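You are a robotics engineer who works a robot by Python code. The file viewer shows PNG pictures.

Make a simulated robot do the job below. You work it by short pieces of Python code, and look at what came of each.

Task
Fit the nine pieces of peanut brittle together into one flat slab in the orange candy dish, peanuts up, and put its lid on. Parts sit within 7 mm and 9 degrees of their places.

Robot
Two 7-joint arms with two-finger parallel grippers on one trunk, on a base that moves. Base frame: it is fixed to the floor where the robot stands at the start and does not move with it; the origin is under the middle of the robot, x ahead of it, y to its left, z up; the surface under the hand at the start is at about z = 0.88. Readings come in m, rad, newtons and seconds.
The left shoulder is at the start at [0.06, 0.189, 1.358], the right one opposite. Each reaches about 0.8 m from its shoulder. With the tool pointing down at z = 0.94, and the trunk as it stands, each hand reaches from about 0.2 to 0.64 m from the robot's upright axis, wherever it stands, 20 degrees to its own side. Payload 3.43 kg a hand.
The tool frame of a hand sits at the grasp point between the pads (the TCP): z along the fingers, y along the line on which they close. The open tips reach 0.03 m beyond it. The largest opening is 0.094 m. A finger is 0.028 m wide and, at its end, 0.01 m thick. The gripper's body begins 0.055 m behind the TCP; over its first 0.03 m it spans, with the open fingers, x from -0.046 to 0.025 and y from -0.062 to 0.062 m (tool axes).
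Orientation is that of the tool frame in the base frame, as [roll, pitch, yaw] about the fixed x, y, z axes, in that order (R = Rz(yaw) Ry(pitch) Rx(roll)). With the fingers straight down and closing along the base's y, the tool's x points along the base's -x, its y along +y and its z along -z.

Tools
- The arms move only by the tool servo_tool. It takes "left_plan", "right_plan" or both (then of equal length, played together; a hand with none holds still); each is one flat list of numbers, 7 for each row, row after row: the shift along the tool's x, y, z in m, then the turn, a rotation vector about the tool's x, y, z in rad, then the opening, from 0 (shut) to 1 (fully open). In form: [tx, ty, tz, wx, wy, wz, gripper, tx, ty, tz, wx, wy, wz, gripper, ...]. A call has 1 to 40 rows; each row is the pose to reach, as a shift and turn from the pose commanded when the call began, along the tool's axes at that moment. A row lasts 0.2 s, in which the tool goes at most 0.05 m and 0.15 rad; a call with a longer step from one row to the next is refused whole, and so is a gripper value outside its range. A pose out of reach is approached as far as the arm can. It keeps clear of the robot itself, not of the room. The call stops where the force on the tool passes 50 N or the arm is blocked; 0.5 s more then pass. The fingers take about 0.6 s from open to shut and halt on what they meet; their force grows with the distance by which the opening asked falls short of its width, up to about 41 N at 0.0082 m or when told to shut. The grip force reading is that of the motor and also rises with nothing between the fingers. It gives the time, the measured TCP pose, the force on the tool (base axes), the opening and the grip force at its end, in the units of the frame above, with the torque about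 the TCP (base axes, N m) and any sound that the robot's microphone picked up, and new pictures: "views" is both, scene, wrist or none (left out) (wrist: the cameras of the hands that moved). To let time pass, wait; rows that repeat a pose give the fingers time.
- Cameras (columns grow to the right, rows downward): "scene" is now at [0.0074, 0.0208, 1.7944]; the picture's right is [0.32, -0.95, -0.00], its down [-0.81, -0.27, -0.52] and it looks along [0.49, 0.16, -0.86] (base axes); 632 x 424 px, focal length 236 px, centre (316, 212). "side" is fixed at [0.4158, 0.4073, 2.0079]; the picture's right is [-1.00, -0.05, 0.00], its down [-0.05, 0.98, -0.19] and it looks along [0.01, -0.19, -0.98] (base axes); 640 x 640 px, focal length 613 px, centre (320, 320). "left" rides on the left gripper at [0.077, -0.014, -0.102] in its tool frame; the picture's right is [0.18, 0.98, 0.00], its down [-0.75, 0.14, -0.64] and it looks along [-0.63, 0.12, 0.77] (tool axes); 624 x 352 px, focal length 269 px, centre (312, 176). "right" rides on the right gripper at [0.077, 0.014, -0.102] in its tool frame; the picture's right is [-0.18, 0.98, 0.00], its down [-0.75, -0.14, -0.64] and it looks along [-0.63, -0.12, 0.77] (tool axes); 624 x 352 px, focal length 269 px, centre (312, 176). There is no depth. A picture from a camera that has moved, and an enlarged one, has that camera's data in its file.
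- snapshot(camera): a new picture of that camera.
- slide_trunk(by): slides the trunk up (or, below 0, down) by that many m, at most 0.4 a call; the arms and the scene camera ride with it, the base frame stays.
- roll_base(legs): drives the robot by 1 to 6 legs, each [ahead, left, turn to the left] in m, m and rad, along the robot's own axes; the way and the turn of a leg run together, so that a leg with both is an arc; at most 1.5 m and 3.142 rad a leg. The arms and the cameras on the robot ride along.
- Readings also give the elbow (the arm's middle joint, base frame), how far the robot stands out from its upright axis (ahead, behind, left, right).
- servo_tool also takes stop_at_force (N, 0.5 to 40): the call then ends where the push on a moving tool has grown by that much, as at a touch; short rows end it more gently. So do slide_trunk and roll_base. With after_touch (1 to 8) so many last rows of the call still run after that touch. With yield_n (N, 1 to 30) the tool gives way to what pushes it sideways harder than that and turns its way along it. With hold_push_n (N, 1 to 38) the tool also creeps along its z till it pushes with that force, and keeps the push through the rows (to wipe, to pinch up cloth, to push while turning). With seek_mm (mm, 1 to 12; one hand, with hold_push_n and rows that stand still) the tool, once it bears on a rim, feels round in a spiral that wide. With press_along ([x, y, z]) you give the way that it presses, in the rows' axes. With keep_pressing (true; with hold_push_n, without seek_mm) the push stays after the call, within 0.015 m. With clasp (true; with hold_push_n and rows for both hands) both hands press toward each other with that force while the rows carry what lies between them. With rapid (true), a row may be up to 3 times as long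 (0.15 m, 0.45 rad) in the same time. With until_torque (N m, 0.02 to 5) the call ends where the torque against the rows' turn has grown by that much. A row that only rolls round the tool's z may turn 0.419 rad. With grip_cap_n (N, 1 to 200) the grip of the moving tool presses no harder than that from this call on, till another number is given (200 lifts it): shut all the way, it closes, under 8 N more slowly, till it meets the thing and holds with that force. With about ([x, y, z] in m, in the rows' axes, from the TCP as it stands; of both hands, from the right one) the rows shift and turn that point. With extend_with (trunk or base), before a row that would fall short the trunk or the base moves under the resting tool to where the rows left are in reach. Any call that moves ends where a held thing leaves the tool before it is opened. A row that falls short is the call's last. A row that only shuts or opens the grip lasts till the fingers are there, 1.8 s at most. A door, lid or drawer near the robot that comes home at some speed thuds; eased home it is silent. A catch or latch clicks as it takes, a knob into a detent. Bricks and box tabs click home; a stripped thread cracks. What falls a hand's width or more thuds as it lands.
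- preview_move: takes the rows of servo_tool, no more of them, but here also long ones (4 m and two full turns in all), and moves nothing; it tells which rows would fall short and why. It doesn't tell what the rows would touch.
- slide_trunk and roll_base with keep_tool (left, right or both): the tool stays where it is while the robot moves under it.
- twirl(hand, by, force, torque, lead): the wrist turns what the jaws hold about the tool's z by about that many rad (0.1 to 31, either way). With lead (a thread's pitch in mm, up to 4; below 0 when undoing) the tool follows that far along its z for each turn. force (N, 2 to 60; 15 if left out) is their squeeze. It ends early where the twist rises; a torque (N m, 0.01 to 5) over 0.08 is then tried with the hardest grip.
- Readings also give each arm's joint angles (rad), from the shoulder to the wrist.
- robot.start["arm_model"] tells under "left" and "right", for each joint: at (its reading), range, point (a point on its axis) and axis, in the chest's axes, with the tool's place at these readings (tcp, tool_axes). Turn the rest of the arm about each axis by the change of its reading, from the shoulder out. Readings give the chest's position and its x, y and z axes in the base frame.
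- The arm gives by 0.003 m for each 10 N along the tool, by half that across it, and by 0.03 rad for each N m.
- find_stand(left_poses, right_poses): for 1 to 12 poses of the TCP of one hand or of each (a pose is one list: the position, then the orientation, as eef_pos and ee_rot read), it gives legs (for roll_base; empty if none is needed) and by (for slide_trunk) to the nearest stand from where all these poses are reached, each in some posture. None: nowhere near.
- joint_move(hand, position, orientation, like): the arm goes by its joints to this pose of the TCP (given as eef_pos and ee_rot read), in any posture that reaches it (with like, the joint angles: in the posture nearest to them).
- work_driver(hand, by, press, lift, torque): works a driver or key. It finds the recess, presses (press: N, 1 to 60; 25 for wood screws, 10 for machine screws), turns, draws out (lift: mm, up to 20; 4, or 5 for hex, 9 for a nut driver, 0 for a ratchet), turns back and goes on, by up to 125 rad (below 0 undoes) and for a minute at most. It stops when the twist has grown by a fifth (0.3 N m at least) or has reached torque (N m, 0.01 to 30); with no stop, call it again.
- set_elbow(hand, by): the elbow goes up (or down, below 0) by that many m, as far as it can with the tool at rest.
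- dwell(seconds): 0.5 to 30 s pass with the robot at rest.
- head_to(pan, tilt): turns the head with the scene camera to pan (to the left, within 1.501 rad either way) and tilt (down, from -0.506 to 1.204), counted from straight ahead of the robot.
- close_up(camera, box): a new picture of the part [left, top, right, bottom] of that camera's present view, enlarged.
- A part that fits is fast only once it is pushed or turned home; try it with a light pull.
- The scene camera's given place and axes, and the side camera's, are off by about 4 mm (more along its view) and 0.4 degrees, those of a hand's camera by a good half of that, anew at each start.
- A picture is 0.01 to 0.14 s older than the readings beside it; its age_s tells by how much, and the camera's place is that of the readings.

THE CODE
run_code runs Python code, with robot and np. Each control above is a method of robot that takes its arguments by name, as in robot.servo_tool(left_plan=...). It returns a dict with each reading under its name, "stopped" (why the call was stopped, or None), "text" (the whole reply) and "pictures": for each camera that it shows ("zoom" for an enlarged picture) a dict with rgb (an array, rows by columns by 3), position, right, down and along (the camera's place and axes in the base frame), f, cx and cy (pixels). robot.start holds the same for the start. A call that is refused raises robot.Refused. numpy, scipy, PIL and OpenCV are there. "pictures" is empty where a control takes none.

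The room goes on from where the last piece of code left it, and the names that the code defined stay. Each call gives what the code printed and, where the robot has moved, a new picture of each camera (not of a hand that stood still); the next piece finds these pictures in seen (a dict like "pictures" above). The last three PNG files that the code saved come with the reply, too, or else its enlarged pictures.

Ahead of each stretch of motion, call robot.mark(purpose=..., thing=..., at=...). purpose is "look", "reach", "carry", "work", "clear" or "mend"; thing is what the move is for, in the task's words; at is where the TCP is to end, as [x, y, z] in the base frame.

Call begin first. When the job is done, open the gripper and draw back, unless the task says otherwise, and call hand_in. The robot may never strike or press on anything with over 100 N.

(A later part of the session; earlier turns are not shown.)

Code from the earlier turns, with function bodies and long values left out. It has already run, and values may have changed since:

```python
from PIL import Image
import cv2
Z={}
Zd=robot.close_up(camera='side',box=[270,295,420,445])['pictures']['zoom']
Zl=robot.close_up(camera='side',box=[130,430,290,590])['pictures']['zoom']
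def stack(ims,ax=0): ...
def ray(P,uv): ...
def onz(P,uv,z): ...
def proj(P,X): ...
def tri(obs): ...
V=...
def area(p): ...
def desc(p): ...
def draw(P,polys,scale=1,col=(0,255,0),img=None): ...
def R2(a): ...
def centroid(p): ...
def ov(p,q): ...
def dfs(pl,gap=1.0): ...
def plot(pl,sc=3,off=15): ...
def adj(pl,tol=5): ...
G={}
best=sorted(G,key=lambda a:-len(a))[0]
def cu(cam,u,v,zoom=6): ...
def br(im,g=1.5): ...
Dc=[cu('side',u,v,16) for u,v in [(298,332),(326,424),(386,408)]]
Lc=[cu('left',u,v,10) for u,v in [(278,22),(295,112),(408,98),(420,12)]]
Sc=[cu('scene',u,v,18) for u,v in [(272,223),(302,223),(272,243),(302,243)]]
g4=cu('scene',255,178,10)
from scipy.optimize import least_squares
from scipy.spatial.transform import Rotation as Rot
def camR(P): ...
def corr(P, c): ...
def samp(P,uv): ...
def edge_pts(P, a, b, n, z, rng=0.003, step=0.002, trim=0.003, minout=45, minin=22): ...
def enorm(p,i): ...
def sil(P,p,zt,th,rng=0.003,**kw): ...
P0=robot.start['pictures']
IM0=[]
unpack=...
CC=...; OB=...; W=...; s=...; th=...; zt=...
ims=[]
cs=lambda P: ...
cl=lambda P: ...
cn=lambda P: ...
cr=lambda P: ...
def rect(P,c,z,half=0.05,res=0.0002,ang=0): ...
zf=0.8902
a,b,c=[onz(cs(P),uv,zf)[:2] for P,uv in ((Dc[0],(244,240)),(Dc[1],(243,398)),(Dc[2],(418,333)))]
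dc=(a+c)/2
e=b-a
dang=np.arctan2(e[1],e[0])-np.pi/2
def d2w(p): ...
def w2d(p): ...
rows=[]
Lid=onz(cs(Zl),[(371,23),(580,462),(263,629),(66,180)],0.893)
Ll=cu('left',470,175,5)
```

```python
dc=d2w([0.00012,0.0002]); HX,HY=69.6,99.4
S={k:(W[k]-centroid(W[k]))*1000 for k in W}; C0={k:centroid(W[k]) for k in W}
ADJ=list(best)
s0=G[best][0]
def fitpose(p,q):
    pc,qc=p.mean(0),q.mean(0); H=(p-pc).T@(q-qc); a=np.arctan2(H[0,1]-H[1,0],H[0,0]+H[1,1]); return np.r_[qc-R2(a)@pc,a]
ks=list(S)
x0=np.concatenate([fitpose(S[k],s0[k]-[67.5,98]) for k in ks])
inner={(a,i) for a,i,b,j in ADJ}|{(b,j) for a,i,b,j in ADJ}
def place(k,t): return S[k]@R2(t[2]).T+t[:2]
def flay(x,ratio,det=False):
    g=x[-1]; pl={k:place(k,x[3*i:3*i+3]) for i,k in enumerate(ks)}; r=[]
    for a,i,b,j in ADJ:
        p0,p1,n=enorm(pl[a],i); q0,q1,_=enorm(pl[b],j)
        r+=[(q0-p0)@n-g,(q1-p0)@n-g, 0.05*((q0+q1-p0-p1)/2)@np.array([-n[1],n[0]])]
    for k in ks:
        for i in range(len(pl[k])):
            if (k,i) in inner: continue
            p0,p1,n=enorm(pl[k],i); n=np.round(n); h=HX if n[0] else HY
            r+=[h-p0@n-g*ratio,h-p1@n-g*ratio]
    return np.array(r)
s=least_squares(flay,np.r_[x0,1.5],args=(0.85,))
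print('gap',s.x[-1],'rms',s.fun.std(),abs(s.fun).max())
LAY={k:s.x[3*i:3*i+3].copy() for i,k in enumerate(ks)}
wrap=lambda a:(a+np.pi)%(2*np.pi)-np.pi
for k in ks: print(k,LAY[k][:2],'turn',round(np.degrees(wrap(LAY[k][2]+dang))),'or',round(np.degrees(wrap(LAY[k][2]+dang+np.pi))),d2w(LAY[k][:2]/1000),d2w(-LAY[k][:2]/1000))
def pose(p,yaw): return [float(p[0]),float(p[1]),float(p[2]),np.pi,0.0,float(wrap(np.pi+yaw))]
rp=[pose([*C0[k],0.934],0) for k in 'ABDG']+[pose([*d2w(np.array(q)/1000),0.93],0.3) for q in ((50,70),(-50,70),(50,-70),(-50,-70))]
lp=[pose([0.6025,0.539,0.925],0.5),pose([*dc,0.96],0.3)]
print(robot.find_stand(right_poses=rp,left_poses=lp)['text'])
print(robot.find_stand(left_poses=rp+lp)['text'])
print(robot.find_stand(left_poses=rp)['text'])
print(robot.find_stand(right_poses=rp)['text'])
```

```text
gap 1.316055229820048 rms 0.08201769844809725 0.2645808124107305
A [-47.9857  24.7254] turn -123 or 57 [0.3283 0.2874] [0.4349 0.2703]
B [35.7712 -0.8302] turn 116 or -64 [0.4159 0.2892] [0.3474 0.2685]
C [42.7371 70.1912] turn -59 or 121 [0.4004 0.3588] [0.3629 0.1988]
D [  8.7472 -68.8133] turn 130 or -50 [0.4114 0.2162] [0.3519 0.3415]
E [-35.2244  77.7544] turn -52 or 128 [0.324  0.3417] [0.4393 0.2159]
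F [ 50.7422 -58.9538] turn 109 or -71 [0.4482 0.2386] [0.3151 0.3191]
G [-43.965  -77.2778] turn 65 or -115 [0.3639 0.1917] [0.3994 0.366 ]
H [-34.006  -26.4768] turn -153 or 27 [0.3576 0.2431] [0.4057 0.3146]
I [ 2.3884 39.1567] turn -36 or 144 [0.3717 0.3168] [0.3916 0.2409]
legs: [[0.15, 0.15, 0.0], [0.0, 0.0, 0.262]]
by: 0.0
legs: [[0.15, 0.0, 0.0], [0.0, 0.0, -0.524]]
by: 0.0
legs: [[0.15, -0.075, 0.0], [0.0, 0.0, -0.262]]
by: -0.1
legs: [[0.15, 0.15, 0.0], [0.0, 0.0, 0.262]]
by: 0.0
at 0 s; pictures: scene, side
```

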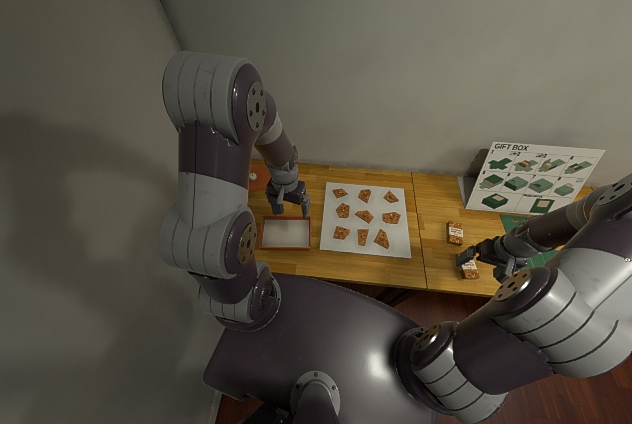

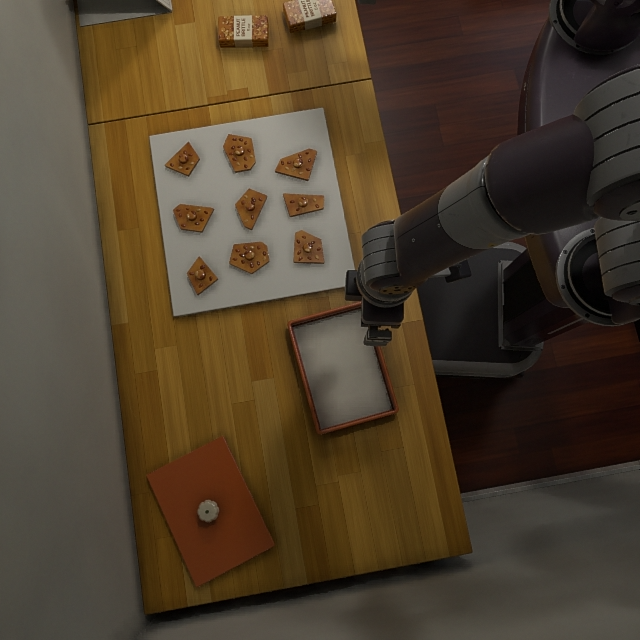

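```python
LAY={k:np.r_[-v[:2],wrap(v[2]+np.pi)] for k,v in LAY.items()}   # the way round that needs less turning
robot.mark(purpose='reach',thing='pieces of peanut brittle',at=[0.55,-0.108,1.13])
h=0.21; d=np.array([0.11,0.17]); leg=R2(-h/2)@d*(h/2)/np.sin(h/2)
r=robot.roll_base(legs=[[float(leg[0]),float(leg[1]),h]]); print(r['text']); LAST=r
FT={hd:[cu(hd,u,v,6) for u,v in uv] for hd,uv in (('right',((212,140),(418,105))),('left',((208,108),(412,143))))}
Image.fromarray(br(np.vstack([np.hstack([p['rgb'] for p in FT[hd]]) for hd in FT]),1.8)).save('a.png')
```

```text
clock: 2.2
left_eef_pos: [0.4059, 0.4554, 1.192]
left_ee_rot: [3.14, -0.001, -2.935]
left_contact_force: [-0.5, 0.3, 0.0]
left_moment: [-0.04, -0.01, -0.01]
left_width: 0.094
left_finger_force: 0.1
left_joint angles: [0.113, 0.168, 0.415, 2.119, -0.002, 0.44, -0.113]
left_elbow: [0.2662, 0.4081, 1.6301]
right_eef_pos: [0.55, -0.1112, 1.1311]
right_ee_rot: [3.141, -0.001, -2.934]
right_contact_force: [-0.2, 0.7, -0.8]
right_moment: [0.0, 0.04, 0.03]
right_width: 0.0937
right_finger_force: 0.0
right_joint angles: [0.508, 0.532, 0.307, 1.913, 0.0, 0.389, -0.51]
right_elbow: [0.4237, -0.0721, 1.5746]
trunk travel left (down, up): [-0.93, 0.06]
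robot x, y, heading: [0.1122, 0.1679, 0.202]
stands out: [0.427, 0.258, 0.284, 0.425]
chest position: [0.1132, 0.1678, 1.3573]
chest axes: [[0.9785, 0.2064, -0.0016], [-0.2064, 0.9785, 0.0001], [0.0016, 0.0002, 1.0]]
head pan, tilt: [0.321, 1.028]
at 2 s; pictures: scene, right, left, side, a.png
```

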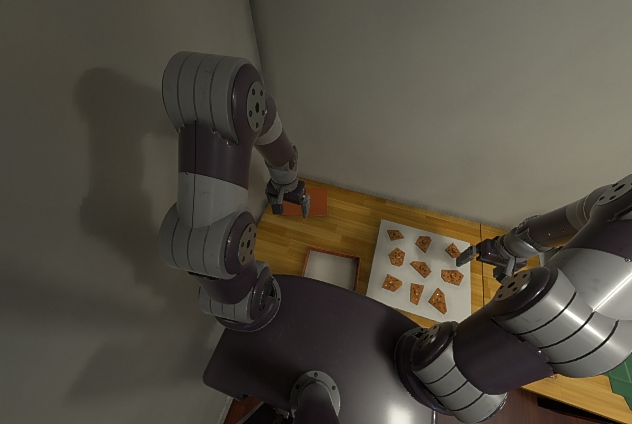

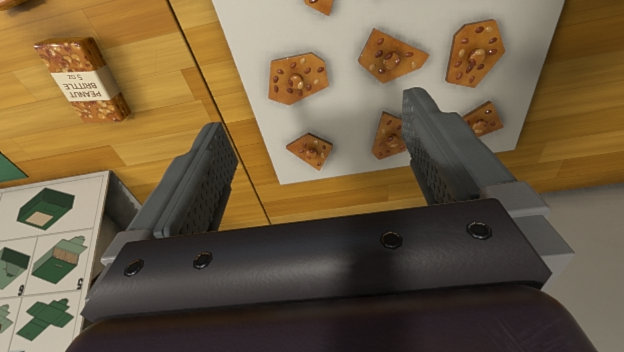

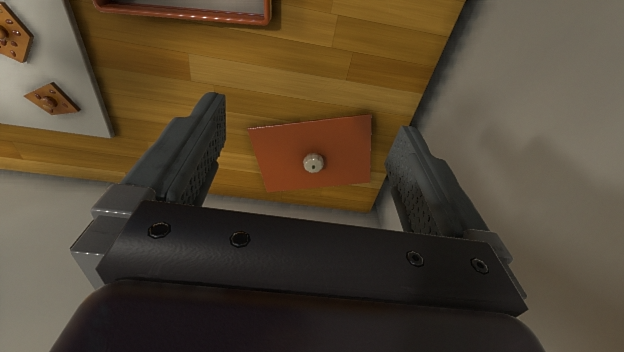

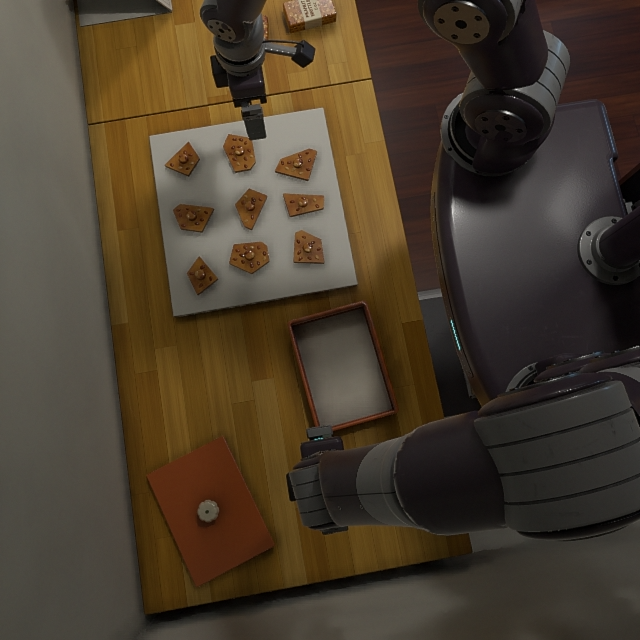

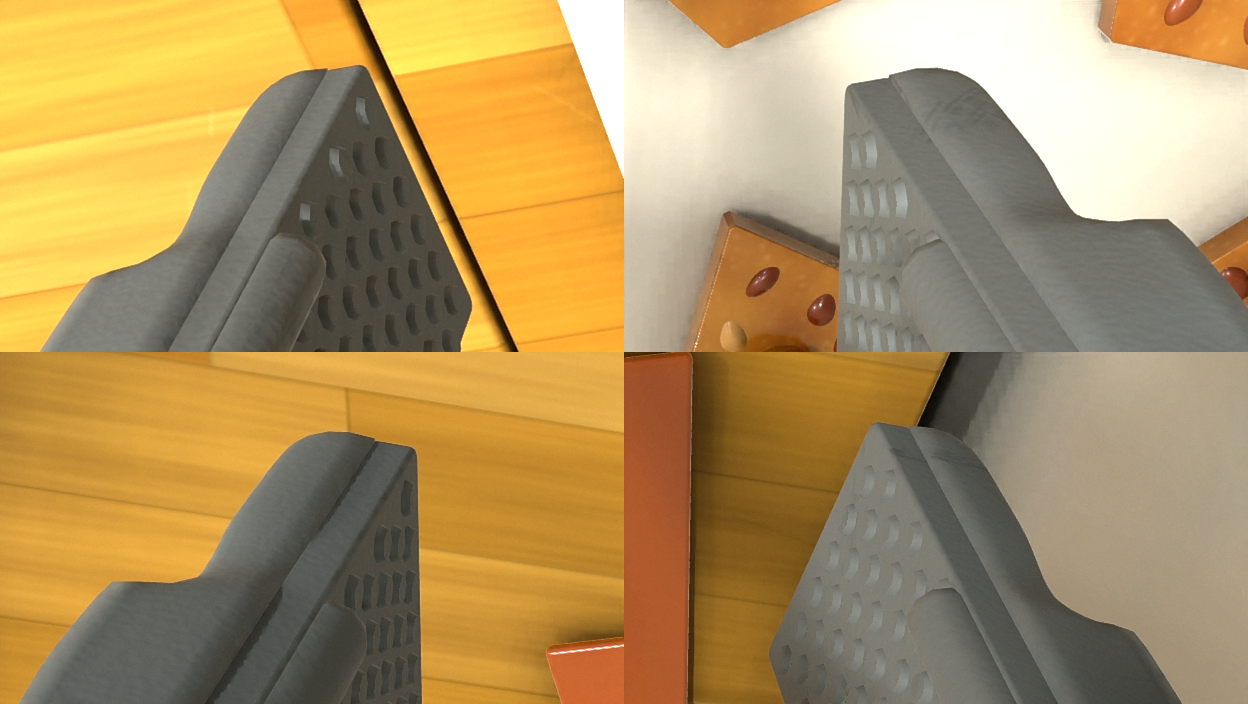

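```python
Zd2=robot.close_up(camera='side',box=[270,295,420,445])['pictures']['zoom']
Image.fromarray(br(np.hstack([Zd['rgb'],Zd2['rgb']]))).save('a.png')
def Tof(r,hd):
    T=np.eye(4); T[:3,:3]=Rot.from_euler('xyz',r[hd+'_ee_rot']).as_matrix(); T[:3,3]=r[hd+'_eef_pos']; return T
def Tcam(P):
    T=np.eye(4); T[:3,:3]=camR(P); T[:3,3]=P['position']; return T
def withT(P,T):
    Q=dict(P); Q['position']=T[:3,3].copy(); Q['right'],Q['down'],Q['along']=T[:3,:3].T; return Q
inv=np.linalg.inv
print(type(LAST['right_eef_pos']),LAST['right_eef_pos'],LAST['right_ee_rot'])
for hd in ('right','left'):
    for rr,P in ((robot.start,P0[hd]),(LAST,seen[hd]),(LAST,FT[hd][0])):
        X=inv(Tof(rr,hd))@Tcam(P); print(hd,X[:3,3],Rot.from_matrix(X[:3,:3]).as_rotvec())
rs=robot.snapshot(camera='right'); print(rs.keys())
P1={k:dict(v) for k,v in seen.items()}
IM1=[]
for k in W:
    c=np.r_[C0[k],zt]
    for cam,kk,zm in (('left','G',4),('right','BEHA',4),('scene','ABCDEFGHI',12)):
        if k in kk:
            u,v=proj(P1[cam],c); IM1.append((cam,k,cu(cam,u,v,zm)))
def locate(ims,c0,Wd,rngs=(0.004,0.0015),prior=(3,3,3,5,5,5)):
    c=np.array(c0,float)
    for rng in rngs:
        ob=[(k,P,sil(corr(P,c),Wd[k],zt,th,rng,minout=30,minin=14)) for k,P in ims]
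        def f(x):
            r=[]
            for k,P,obs in ob:
                Q=corr(P,x)
                for i,bot,uv in obs:
                    a,b,n=enorm(Wd[k],i); d=(onz(Q,uv,zt-th*bot)[:,:2]-a)@n*1000
                    sc=0.4 if rng<0.002 else 3
                    r.append(np.sign(d)*np.sqrt(np.log1p((d/sc)**2))*sc/0.12*np.sqrt(2/max(len(d),8)))
            return np.concatenate(r+[(x-c0)/np.array(prior)])
        s=least_squares(f,c); c=s.x
    return c,np.sqrt(np.diag(inv(s.jac.T@s.jac))),s.cost
for cam in ('right','left','scene'):
    ims=[(k,P) for c,k,P in IM1 if c==cam]
    c,sd,cost=locate(ims,CC[cam],W); print(cam,CC[cam],'\n  ',c,sd,cost)
    k,P=ims[0]; X=np.r_[C0[k],zt]; print('  shift on table',(onz(corr(P,CC[cam]),proj(corr(P,c),X),zt)-X)*1000)
```

```text
<class 'list'> [0.55, -0.1112, 1.1311] [3.141, -0.001, -2.934]
right [ 0.0765  0.0157 -0.1022] [-0.5075 -0.6081  1.6746]
right [ 0.0742  0.0143 -0.1028] [-0.505  -0.6076  1.6762]
right [ 0.0742  0.0143 -0.1028] [-0.505  -0.6076  1.6762]
left [ 0.0762 -0.0146 -0.1008] [-0.5805 -0.4817  1.3232]
left [ 0.0754 -0.0149 -0.1015] [-0.5782 -0.4813  1.3254]
left [ 0.0754 -0.0149 -0.1015] [-0.5782 -0.4813  1.3254]
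dict_keys(['stopped', 'text', 'taken', 'pictures'])
right [ 0.7902 -0.5381  0.8228 -1.8817 -2.7132 -2.5871] 
   [ 1.5828 -1.8955  0.1568 -0.7307 -2.9102 -2.478 ] [0.4578 0.5112 0.1506 1.3402 1.1448 0.5957] 34.77637506528068
  shift on table [ 2.2959 -0.6678  0.    ]
left [-0.2025 -0.2998 -4.7329 -0.4323  0.7649  1.1623] 
   [-1.3567 -0.4982 -3.0734  0.8804  2.59   -0.3912] [1.2698 1.743  1.8317 3.5582 3.0592 2.5128] 2.2579685525257833
  shift on table [-0.0089 -1.3677  0.    ]
scene [ 0.2114  0.9812  3.0756  0.7273 -0.4697 -7.2723] 
   [-0.556   1.0709  3.4679  0.5219  0.4077 -7.2985] [0.4631 0.6292 0.3487 0.5864 0.5051 0.2635] 67.92266704351367
  shift on table [0.2393 0.1947 0.    ]
at 2 s; pictures: a.png
```

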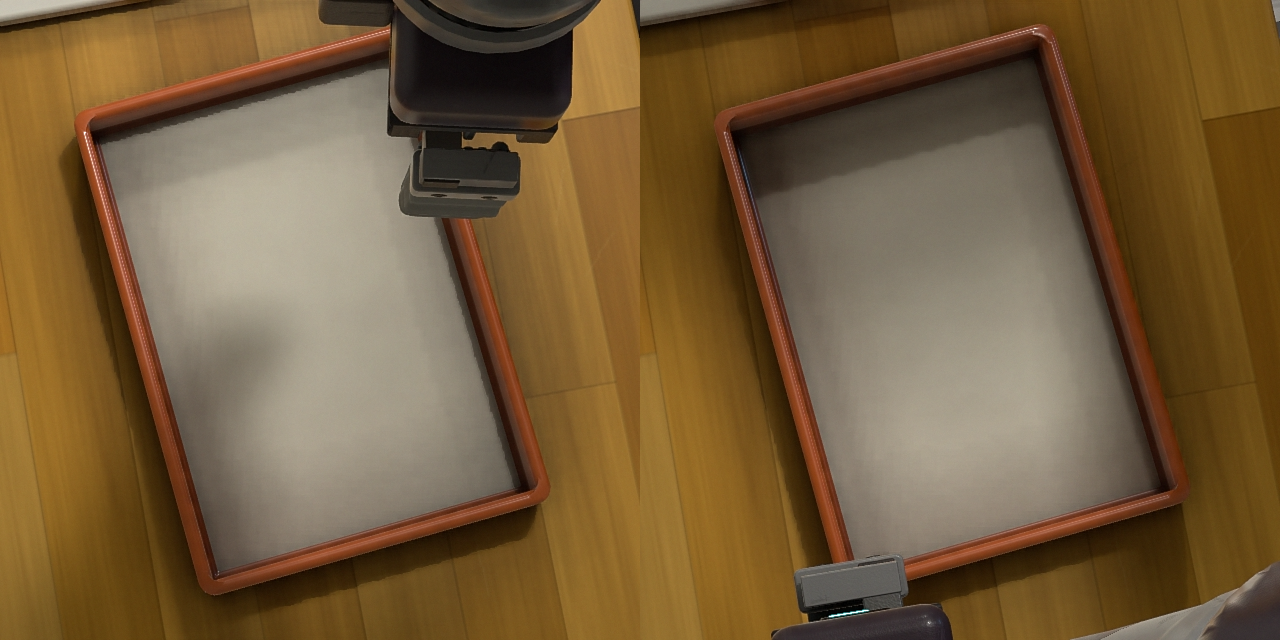

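```python
def meanT(Ts):
    T=np.eye(4); T[:3,:3]=Rot.from_matrix([t[:3,:3] for t in Ts]).mean().as_matrix(); T[:3,3]=np.mean([t[:3,3] for t in Ts],0); return T
def Tc6(c):
    T=np.eye(4); T[:3,:3]=Rot.from_rotvec(np.asarray(c[3:6])/1000).as_matrix(); T[:3,3]=np.asarray(c[:3])/1000; return T
XN={}
for hd,sg in (('right',1),('left',-1)):
    X=meanT([inv(Tof(rr,hd))@Tcam(P) for rr,P in ((robot.start,P0[hd]),(LAST,P1[hd]))]); X[:3,3]=[0.0766,sg*0.0143,-0.102]; XN[hd]=X; print(X)
for hd,uv,w,rear in (('right',((365,64),(222,84)),0.0937,(0,(472,303))),('left',((417,95),(249,70)),0.094,(1,(145,303)))):
  for c in (np.zeros(6),CC[hd]):
    Q=[withT(P,XN[hd]@Tc6(c)) for P in FT[hd]]
    d0,d1=ray(Q[0],uv[0]),ray(Q[1],uv[1])
    t=np.linalg.lstsq(np.array([-d0,d1]).T,[0,w,0],rcond=None)[0]
    a,b=Q[0]['position']+d0*t[0],Q[0]['position']+d1*t[1]
    d=ray(Q[rear[0]],rear[1]); y=(a,b)[rear[0]][1]; e=Q[0]['position']+d*(y-Q[0]['position'][1])/d[1]
    print(hd,a*1000,b*1000,e*1000)
def Tp(p,yaw):
    T=np.eye(4); T[:3,:3]=Rot.from_euler('xyz',[np.pi,0,np.pi+yaw]).as_matrix(); T[:3,3]=p; return T
def yawof(T): return np.arctan2(-T[1,0],-T[0,0])
def rows_of(T0,Ts,gs):
    out=[]
    for T,g in zip(Ts,gs):
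        D=inv(T0)@T; out+=list(D[:3,3])+list(Rot.from_matrix(D[:3,:3]).as_rotvec())+[g]
    return [float(x) for x in out]
TC={hd:Tof(LAST,hd) for hd in ('left','right')}
YP={'G':-72,'D':0,'F':18,'H':18,'B':0,'C':108,'E':108,'A':18,'I':100}
Ts=[]
for k in YP:
    turn=wrap(LAY[k][2]+dang); yp=np.radians(YP[k]); yg=yp-turn; q=d2w(LAY[k][:2]/1000)
    Ts=[Tp([*C0[k],0.98],yg),Tp([*C0[k],0.933],yg),Tp([*C0[k],0.98],yg),Tp([*(C0[k]+q)/2,0.99],(yg+yp)/2),Tp([*q,0.98],yp),Tp([*q,0.928],yp)]
    print(k,round(np.degrees(yg)),YP[k],robot.preview_move(right_plan=rows_of(TC['right'],Ts,[0.3]*6))['text'])
print(robot.preview_move(left_plan=rows_of(TC['left'],[Tp([0.59,0.535,1.02],0.52),Tp([0.6025,0.539,0.925],0.52),Tp([0.6025,0.539,0.98],0.52),Tp([*dc,0.98],dang),Tp([*dc,0.95],dang)],[0.7]*5))['text'])
```

```text
[[-0.1828 -0.754  -0.631   0.0766]
 [ 0.9831 -0.1407 -0.1168  0.0143]
 [-0.0007 -0.6417  0.767  -0.102 ]
 [ 0.      0.      0.      1.    ]]
[[ 0.185  -0.7538 -0.6306  0.0766]
 [ 0.9827  0.1424  0.1181 -0.0143]
 [ 0.0007 -0.6415  0.7671 -0.102 ]
 [ 0.      0.      0.      1.    ]]
right [ 17.6448 -45.3448  25.1635] [17.6162 48.3552 25.1502] [ -8.8574 -45.3448  25.0807]
right [ 17.1738 -45.1363  25.9378] [17.3079 48.5635 26.0002] [ -9.3606 -45.1363  25.8384]
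left [ 13.9079 -46.9457  28.4225] [13.8498 47.0542 28.3946] [-13.0141  47.0542  28.1075]
left [ 17.0993 -47.5753  24.9582] [16.9597 46.4244 24.891 ] [-9.927  46.4244 24.6227]
G 43 -72 right hand would fall short: row 5, 6 (row 5: the arm would meet the other arm; short by 0.019 m and 0.105 rad; another posture of the arm reaches the last pose; with extend_with the robot looks for a place from which the rows are in reach)
D 50 0 every row is in reach
F 89 18 every row is in reach
H -9 18 every row is in reach
B 64 0 every row is in reach
C -13 108 every row is in reach
E -20 108 every row is in reach
A -39 18 every row is in reach
I -44 100 every row is in reach
every row is in reach
at 2 s; pictures: scene, side
```

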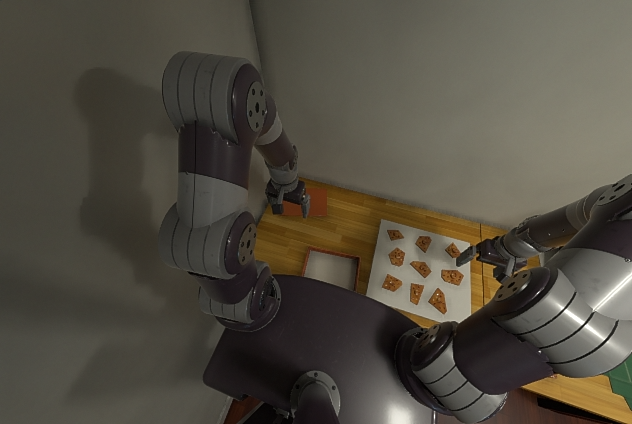

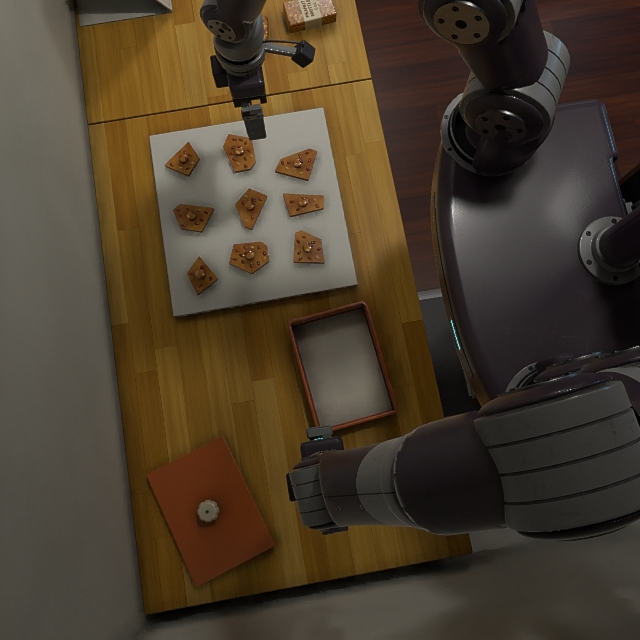

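```python
from scipy.interpolate import BSpline
LOG=[]
def curve(pts,n=400):
    pts=np.array(pts,float); m=len(pts); d=min(2,m-1)
    kn=np.r_[[0]*d,np.linspace(0,1,m-d+1),[1]*d]
    c=BSpline(kn,pts,d)(np.linspace(0,1,n)); s=np.r_[0,np.cumsum(np.linalg.norm(np.diff(c,axis=0),axis=1))]
    return c,s
def ease(u,a=0.3):
    # trapezoid speed with smooth ramps
    g=np.linspace(0,1,501); v=np.minimum(1,np.minimum(g,1-g)/a); v=np.sin(v*np.pi/2); c=np.r_[0,np.cumsum((v[1:]+v[:-1])/2)]
    return np.interp(np.clip(u,0,1),g,c/c[-1])
def plan(hd,pts,yaw=None,N=None,vmax=0.042,wmax=0.135,yw=(0,1),Nmin=3):
    T0=TC[hd]; c,s=curve([T0[:3,3]]+list(pts)); y0=YAW[hd]; yaw=y0 if yaw is None else yaw
    if N is None: N=int(max(Nmin,np.ceil(1.3*s[-1]/vmax),np.ceil(1.2*abs(yaw-y0)/wmax/(yw[1]-yw[0]))))
    tilt=Rot.from_matrix(Tp([0,0,0],y0)[:3,:3].T@T0[:3,:3]).as_rotvec()
    Ts=[]
    for u in np.arange(1,N+1)/N:
        e=ease(u); p=[np.interp(e*s[-1],s,c[:,i]) for i in range(3)]
        T=Tp(p,y0+(yaw-y0)*ease((u-yw[0])/(yw[1]-yw[0]),0.2)); T[:3,:3]=T[:3,:3]@Rot.from_rotvec(tilt*(1-e)).as_matrix(); Ts.append(T)
    return Ts
def run(plans,**kw):
    global LAST
    args={hd+'_plan':rows_of(TC[hd],Ts,gs) for hd,(Ts,gs) in plans.items()}
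    r=robot.servo_tool(**args,**kw); LAST=r
    for hd,(Ts,gs) in plans.items():
        for T in Ts: YAW[hd]+=wrap(yawof(T)-YAW[hd])
        TC[hd]=Ts[-1].copy(); GR[hd]=gs[-1]
        P=robot.snapshot(camera=hd)['pictures'][hd]; PIC[hd]=P
        Tr=Tof(r,hd); Tk=Tcam(P)@inv(XN[hd])
        LOG.append((hd,TC[hd].copy(),Tr,Tk,r['stopped']))
        e=lambda T:np.r_[(T[:3,3]-TC[hd][:3,3])*1000,Rot.from_matrix(T[:3,:3]@TC[hd][:3,:3].T).as_rotvec()*1000].round(1)
        print(hd,len(Ts),'rows; stopped:',r['stopped'],'| pos',r[hd+'_eef_pos'],'read-cmd',e(Tr),'cam-cmd',e(Tk),'F',r[hd+'_contact_force'],'w',r[hd+'_width'],r[hd+'_finger_force'],'chest z',r['chest position'][2])
    ex=[l for l in r['text'].split('\n') if not l.startswith(('clock','left_','right_','trunk','robot x','stands','chest','head'))]
    if ex: print(ex)
    return r
for hd in TC: TC[hd]=meanT([Tof(LAST,hd),Tcam(P1[hd])@inv(XN[hd])])
YAW={hd:yawof(TC[hd]) for hd in TC}; GR={'left':1.0,'right':1.0}; PIC={}
GOPEN=0.030/0.094
k='G'; yg=np.radians(YP[k])-wrap(LAY[k][2]+dang)
tgt=[*C0[k],0.966]
Tr_=plan('right',[[*C0[k],1.05],tgt],yg); N=len(Tr_)
Tl_=plan('left',[[0.57,0.527,1.17],[0.595,0.536,1.05]],0.515,N=N)
gr=list(1+(GOPEN-1)*np.minimum(1,np.arange(1,N+1)/(N-4))); gl=list(1+(0.65-1)*np.minimum(1,np.arange(1,N+1)/6))
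pv=robot.preview_move(right_plan=rows_of(TC['right'],Tr_,gr),left_plan=rows_of(TC['left'],Tl_,gl))['text']; print(pv)
if pv.startswith('every'):
    robot.mark(purpose='reach',thing='first piece of peanut brittle (far left corner of the slab)',at=[float(x) for x in tgt])
    r=run({'right':(Tr_,gr),'left':(Tl_,gl)})
```

```text
every row is in reach
right 10 rows; stopped: None | pos [0.6471, 0.1199, 0.9689] read-cmd [-3.4 -1.3  2.9 -0.1  4.  -0.2] cam-cmd [-4.3 -1.8  2.7  0.6  0.8 -0.8] F [0.6, -0.1, 0.1] w 0.03 0.0 chest z 1.3584
left 10 rows; stopped: None | pos [0.5927, 0.5361, 1.0529] read-cmd [-2.3  0.1  2.9 -1.   0.6 -2.4] cam-cmd [-2.1 -0.8  2.3  0.6  0.5 -2.6] F [0.2, 0.0, -0.1] w 0.0608 0.0 chest z 1.3584
["left joints allow a turn about the tool's z of: [3.142, -2.793]", "right joints allow a turn about the tool's z of: [3.491, -2.443]"]
at 6 s; pictures: scene, right, left, side
```

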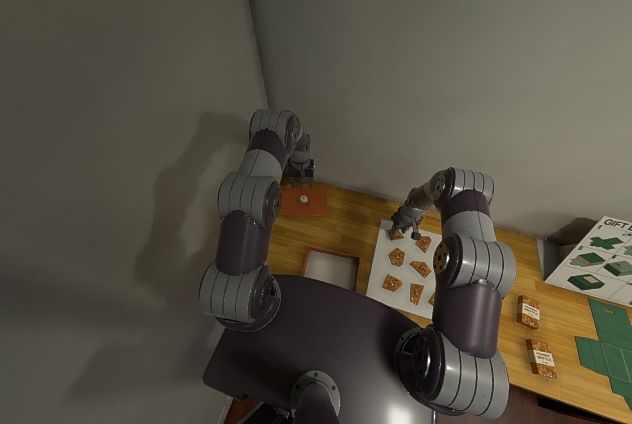

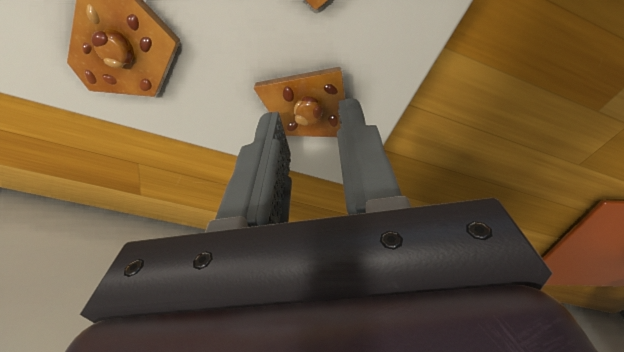

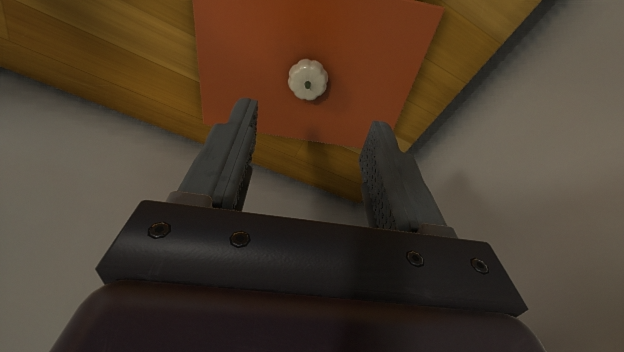

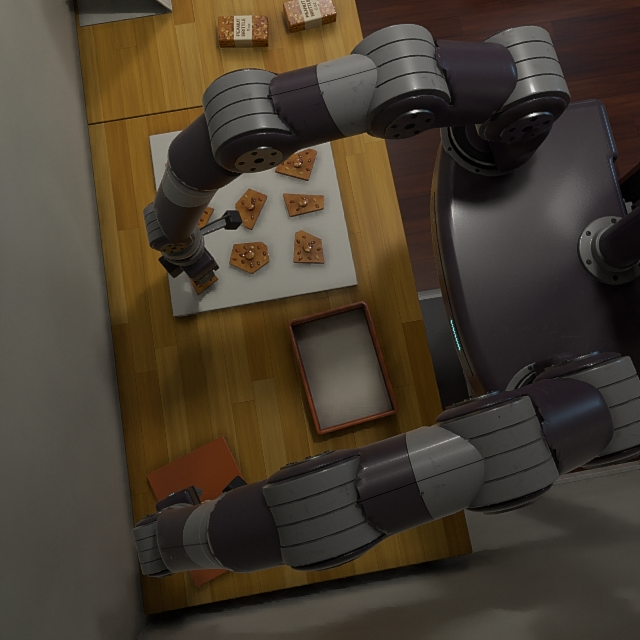

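```python
def inview(P,X,m=0):
    uv=proj(P,X); h,w=P['rgb'].shape[:2]
    return ((np.asarray(X)-P['position'])@P['along']>0.02)&(uv[...,0]>m)&(uv[...,0]<w-m)&(uv[...,1]>m)&(uv[...,1]<h-m)
LEFTON=list('ABCDEFGHI')
def sheet_ims(hd='right',zm=2.5):
    ims=[]
    for k in LEFTON:
        X=np.c_[W[k],np.full(len(W[k]),zt)]
        if inview(PIC[hd],X).sum()>=1 and proj(PIC[hd],X)[:,1].min()<200:
            u,v=proj(PIC[hd],np.r_[C0[k],zt]); ims.append((k,cu(hd,u,v,zm)))
    return ims
ims=sheet_ims(); VIEWS=[ims]
c,sd,cost=locate(ims,CC['right'],W); print([k for k,P in ims],c,sd,cost)
Ft=cu('right',310,135,4)
def showloc(ims,c,name='b.png'):
    o=[]
    for k,P in ims[:6]:
        Q=corr(P,c); im=draw(P,[proj(Q,np.c_[W[k],np.full(len(W[k]),zt)])])
        for i,bot,uv in sil(Q,W[k],zt,th,0.0015,minout=30,minin=14):
            for u,v in uv: cv2.circle(im,(int(u),int(v)),2,(0,0,255),-1)
        o.append(im)
    while len(o)%2: o.append(o[0]*0)
    Image.fromarray(np.vstack([np.hstack(o[i:i+2]) for i in range(0,len(o),2)])).save(name)
showloc(ims,c)
Image.fromarray(br(cv2.resize(Ft['rgb'],None,fx=3,fy=3,interpolation=cv2.INTER_CUBIC),1.5)).save('a.png')
```

```text
['D', 'G', 'H'] [ 1.9881 -0.2376  1.1614 -4.9482 -3.9719 -2.2535] [0.3978 0.6238 0.3358 3.3663 2.0958 0.8892] 9.439389801802411
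at 6 s; pictures: b.png, a.png
```

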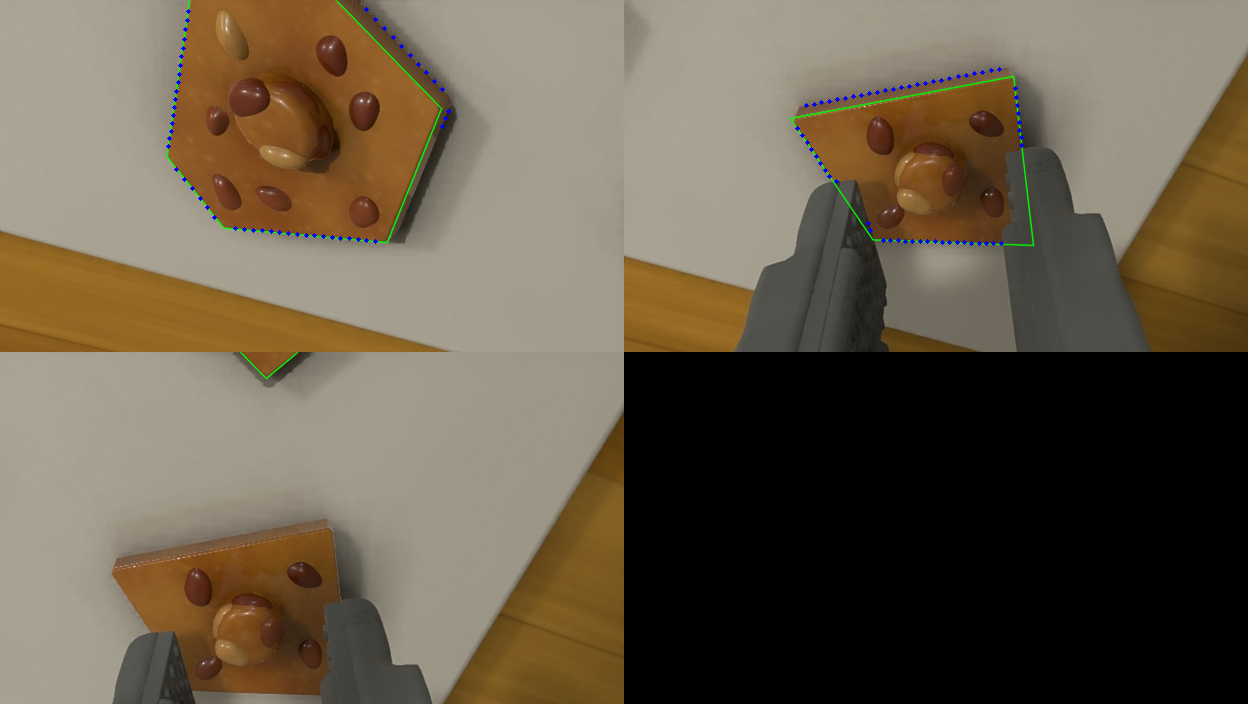

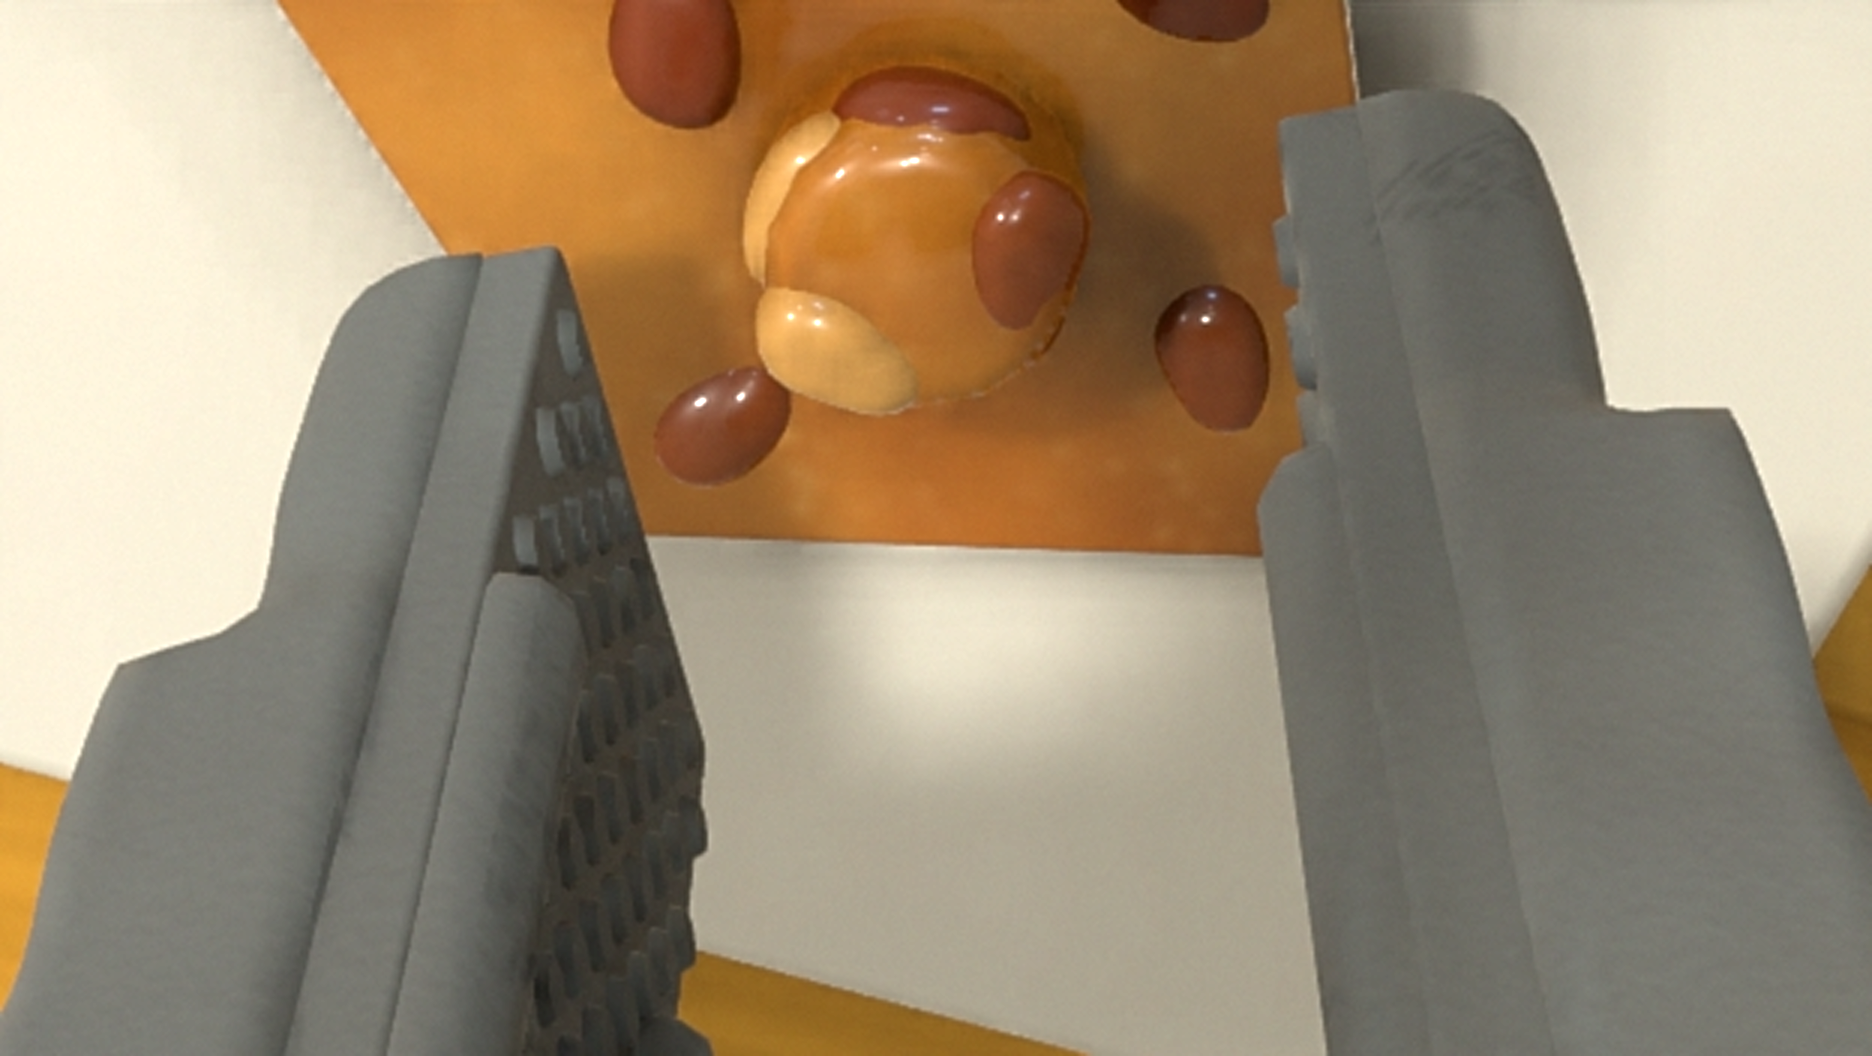

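```python
CH={'right':np.array([1.6,-0.9,0.6,-1.5,-2.9,-2.5]),'left':np.array([-0.5,-0.3,-4,-0.3,1,0.8])}
hd='right'; X=XN[hd]@Tc6(CH[hd])
ds=[ray(withT(FT[hd][0],X),(365,64)),ray(withT(FT[hd][1],X),(222,84)),ray(withT(Ft,X),(185,81.7)),ray(withT(Ft,X),(427,39.7))]
def f(x):
    r=[]
    for d,sg,w in zip(ds,(-1,1,-1,1),(93.7,93.7,30,30)):
        p=np.array([x[0],x[1]+sg*(w+x[3])/2,x[2]])-X[:3,3]*1000; r+=list(np.cross(p,d/np.linalg.norm(d)))
    return r
s=least_squares(f,[14,0,30,3]); print(s.x,np.abs(s.fun).max())
d=ray(withT(FT[hd][0],X),(472,303)); print('rear',X[:3,3]*1000+d*(s.x[2]-X[2,3]*1000)/d[2])
d=ray(withT(Ft,X),(705/3,750/3)); print('rear',X[:3,3]*1000+d*(s.x[2]-X[2,3]*1000)/d[2])
Tv=Tcam(corr(PIC[hd],c))@inv(X); print(Tv, (inv(Tv)@np.r_[C0['G'],zt,1])*1000)
```

```text
[16.4398  2.3013 28.4126  1.7505] 0.08452913643182569
rear [-10.7087 -45.4584  28.4126]
rear [-10.8887 -13.4126  28.4126]
[[-0.7384 -0.6743  0.0025  0.6471]
 [-0.6743  0.7384  0.0018  0.1203]
 [-0.0031 -0.0004 -1.      0.9689]
 [ 0.      0.      0.      1.    ]] [  -2.9285   -1.5896   66.2734 1000.    ]
at 6 s; pictures: none, as the robot has not moved
```

```python
TIP={'right':np.array([0.0028,0.0023,0.0284])}
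XH={hd:XN[hd]@Tc6(CH[hd]) for hd in XN}
def tipw(Tv,hd='right'): return (Tv@np.r_[TIP[hd],1])[:3]
delta=np.r_[C0['G'],zt+0.0018]-tipw(Tv); print(delta)
p0=TC['right'][:3,3]; tgt=p0+delta
robot.mark(purpose='reach',thing='nut knob of the first piece of peanut brittle',at=[float(x) for x in Tv[:3,3]+delta])
Ts=plan('right',[[*tgt[:2],p0[2]-0.012],tgt],N=4)
r=run({'right':(Ts,[GOPEN]*4)},stop_at_force=6)
ims=sheet_ims(); VIEWS.append(ims)
c,sd,cost=locate(ims,CH['right'],W,prior=(1.5,1.5,1.5,2,2,2)); print([k for k,P in ims],c,sd,cost)
Tv=Tcam(corr(PIC['right'],c))@inv(XH['right']); print('tip-knob',(tipw(Tv)-np.r_[C0['G'],zt])*1000,'vis-cmd',(Tv[:3,3]-TC['right'][:3,3])*1000)
showloc(ims,c)
```

```text
[ 0.0069  0.0011 -0.0361]
right 4 rows; stopped: None | pos [0.655, 0.123, 0.9308] read-cmd [-2.4  0.8  0.9  1.4  5.3 -0.2] cam-cmd [-1.8 -0.5  1.3 -0.8  2.1 -0.5] F [0.1, -0.3, -0.2] w 0.03 0.1 chest z 1.3584
["right joints allow a turn about the tool's z of: [3.491, -2.443]"]
['D', 'G', 'H'] [ 2.2368 -1.3739 -0.5792 -2.3303 -3.4985 -1.5227] [0.2171 0.2739 0.2196 1.7505 1.4517 0.6762] 3.9209023217784744
tip-knob [0.3104 0.342  0.8266] vis-cmd [-2.9768 -0.5227  1.9508]
at 8 s; pictures: scene, right, side, b.png
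```

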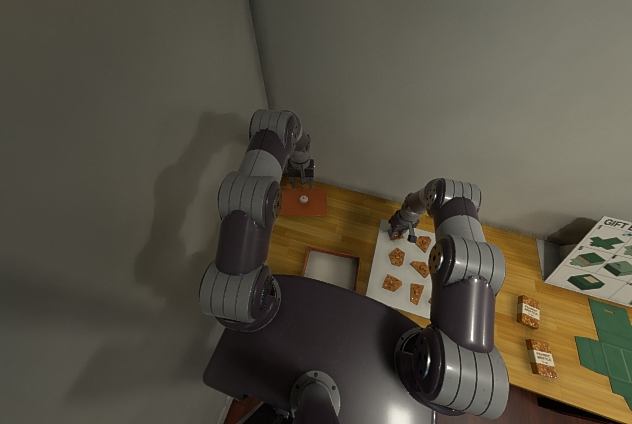

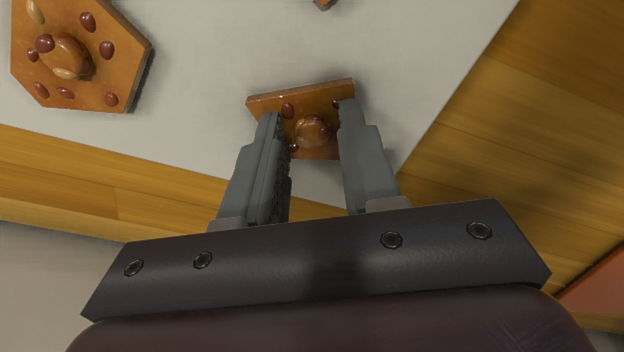

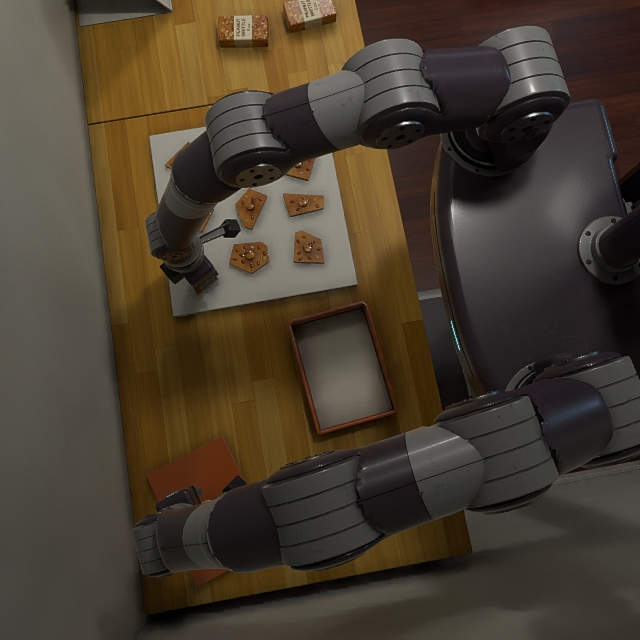

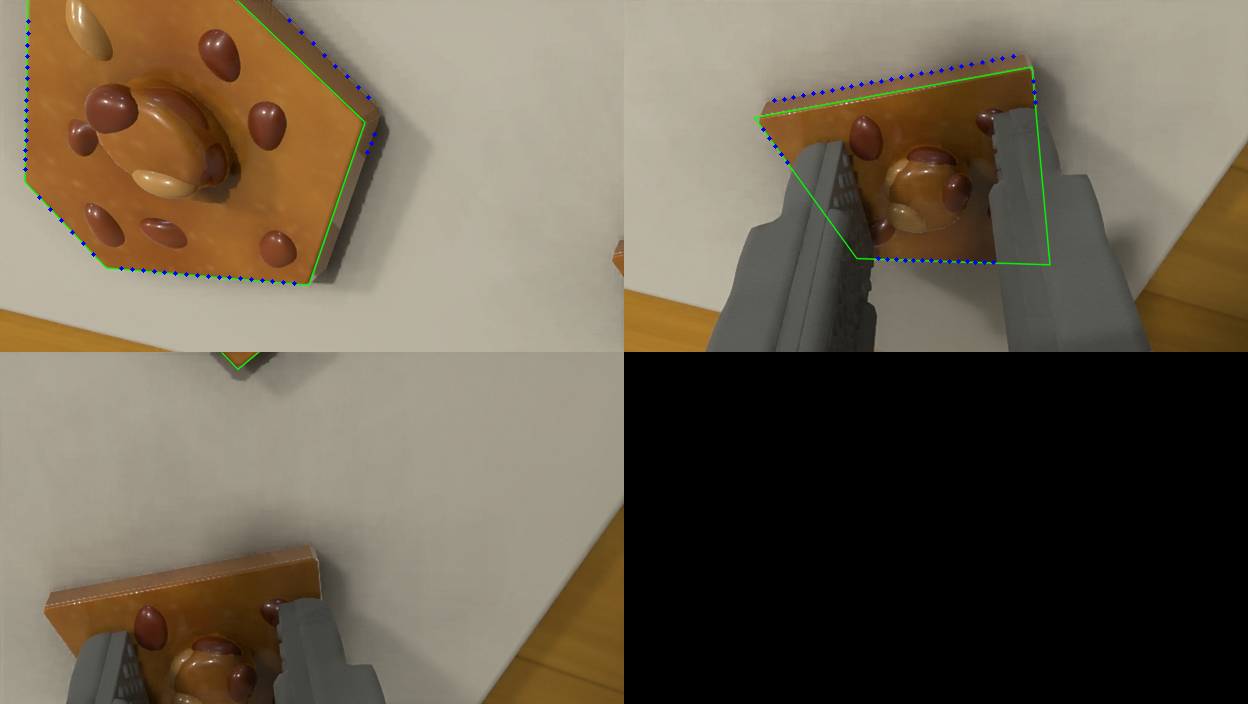

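```python
r=run({'right':([TC['right'].copy()]*1,[0.0])},grip_cap_n=15)
def Tpiece(xy,a,z):
    T=np.eye(4); T[:2,:2]=R2(a); T[:3,3]=[xy[0],xy[1],z]; return T
def inhand(k,Tcp,P,rngs=(0.003,0.0012),prior=(2,2,0.4,6,6,60)):
    # Tcp: pose of the piece (top face, centroid) in the camera
    p=S[k]/1000; x=np.zeros(6)
    for rng in rngs:
        obs=sil(withT(P,inv(Tcp@Tc6(x))),p,0,th,rng,minout=30,minin=14)
        obs=[(i,b,uv[~fmask(P,uv)]) for i,b,uv in obs]; obs=[o for o in obs if len(o[2])]
        def f(x):
            Q=withT(P,inv(Tcp@Tc6(x))); r=[]
            for i,bot,uv in obs:
                a,b,n=enorm(p,i); d=(onz(Q,uv,-th*bot)[:,:2]-a)@n*1000; sc=0.4 if rng<0.002 else 2
                r.append(np.sign(d)*np.sqrt(np.log1p((d/sc)**2))*sc/0.12*np.sqrt(2/max(len(d),8)))
            return np.concatenate(r+[x/np.array(prior)])
        s=least_squares(f,x); x=s.x
    return Tcp@Tc6(x),x,np.sqrt(np.diag(inv(s.jac.T@s.jac))),obs
def fpolys(P,hd='right',m=0.001):
    Q=withT(P,XH[hd]); w=LAST[hd+'_width']/2; t=TIP[hd]; out=[]
    for sg in (-1,1):
        for (y1,z0,z1) in ((0.0115,0.0,-0.03),(0.017,-0.02,-0.09)):
            B=np.array([[t[0]+x,t[1]+sg*(w+y),t[2]+z] for x in (-0.014-m,0.014+m) for y in (-0.001-m,y1+m) for z in (z0+m/2,z1)])
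            out.append(cv2.convexHull(proj(Q,B).astype(np.float32)))
    B=np.array([[x,y,z] for x in (-0.046,0.027) for y in (-0.064,0.066) for z in (-0.054,-0.09)])
    out.append(cv2.convexHull(proj(Q,B).astype(np.float32)))
    return out
def fmask(P,uv,hd='right'):
    ps=fpolys(P,hd)
    return np.array([any(cv2.pointPolygonTest(h,(float(u),float(v)),False)>=0 for h in ps) for u,v in uv],bool)
def showhand(k,Tcp,P,obs,name='a.png'):
    Q=withT(P,inv(Tcp)); p=S[k]/1000
    im=draw(P,[proj(Q,np.c_[p,np.zeros(len(p))])],2); draw(P,[h[:,0] for h in fpolys(P)],2,(255,255,0),im)
    for i,b,uv in obs:
        for u,v in uv: cv2.circle(im,(int(u*2),int(v*2)),2,(0,0,255),-1)
    Image.fromarray(im).save(name)
Tcp0=inv(Tv@XH['right'])@Tpiece(C0['G'],0,zt)
Ph=cu('right',310,122,2.6)
Tcp,x,sd,obs=inhand('G',Tcp0,Ph); print(x,sd); showhand('G',Tcp,Ph,obs)
print('piece in tool',(XH['right']@Tcp)[:3,3]*1000)
```

```text
right 1 rows; stopped: None | pos [0.6537, 0.1228, 0.9317] read-cmd [-3.7  0.6  1.8  2.   4.6 -0.2] cam-cmd [-2.6 -0.7  1.9  0.4  1.4 -0.2] F [0.4, 0.6, -0.6] w 0.0167 12.9 chest z 1.3584
["right joints allow a turn about the tool's z of: [3.491, -2.443]"]
[ 0.0788  0.3272 -0.2293 -3.4763  3.6482  3.1404] [0.1312 0.1089 0.2276 5.2119 5.4616 5.3931]
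piece in tool [ 2.9796  2.4443 29.4563]
at 9 s; pictures: scene, right, side, a.png
```

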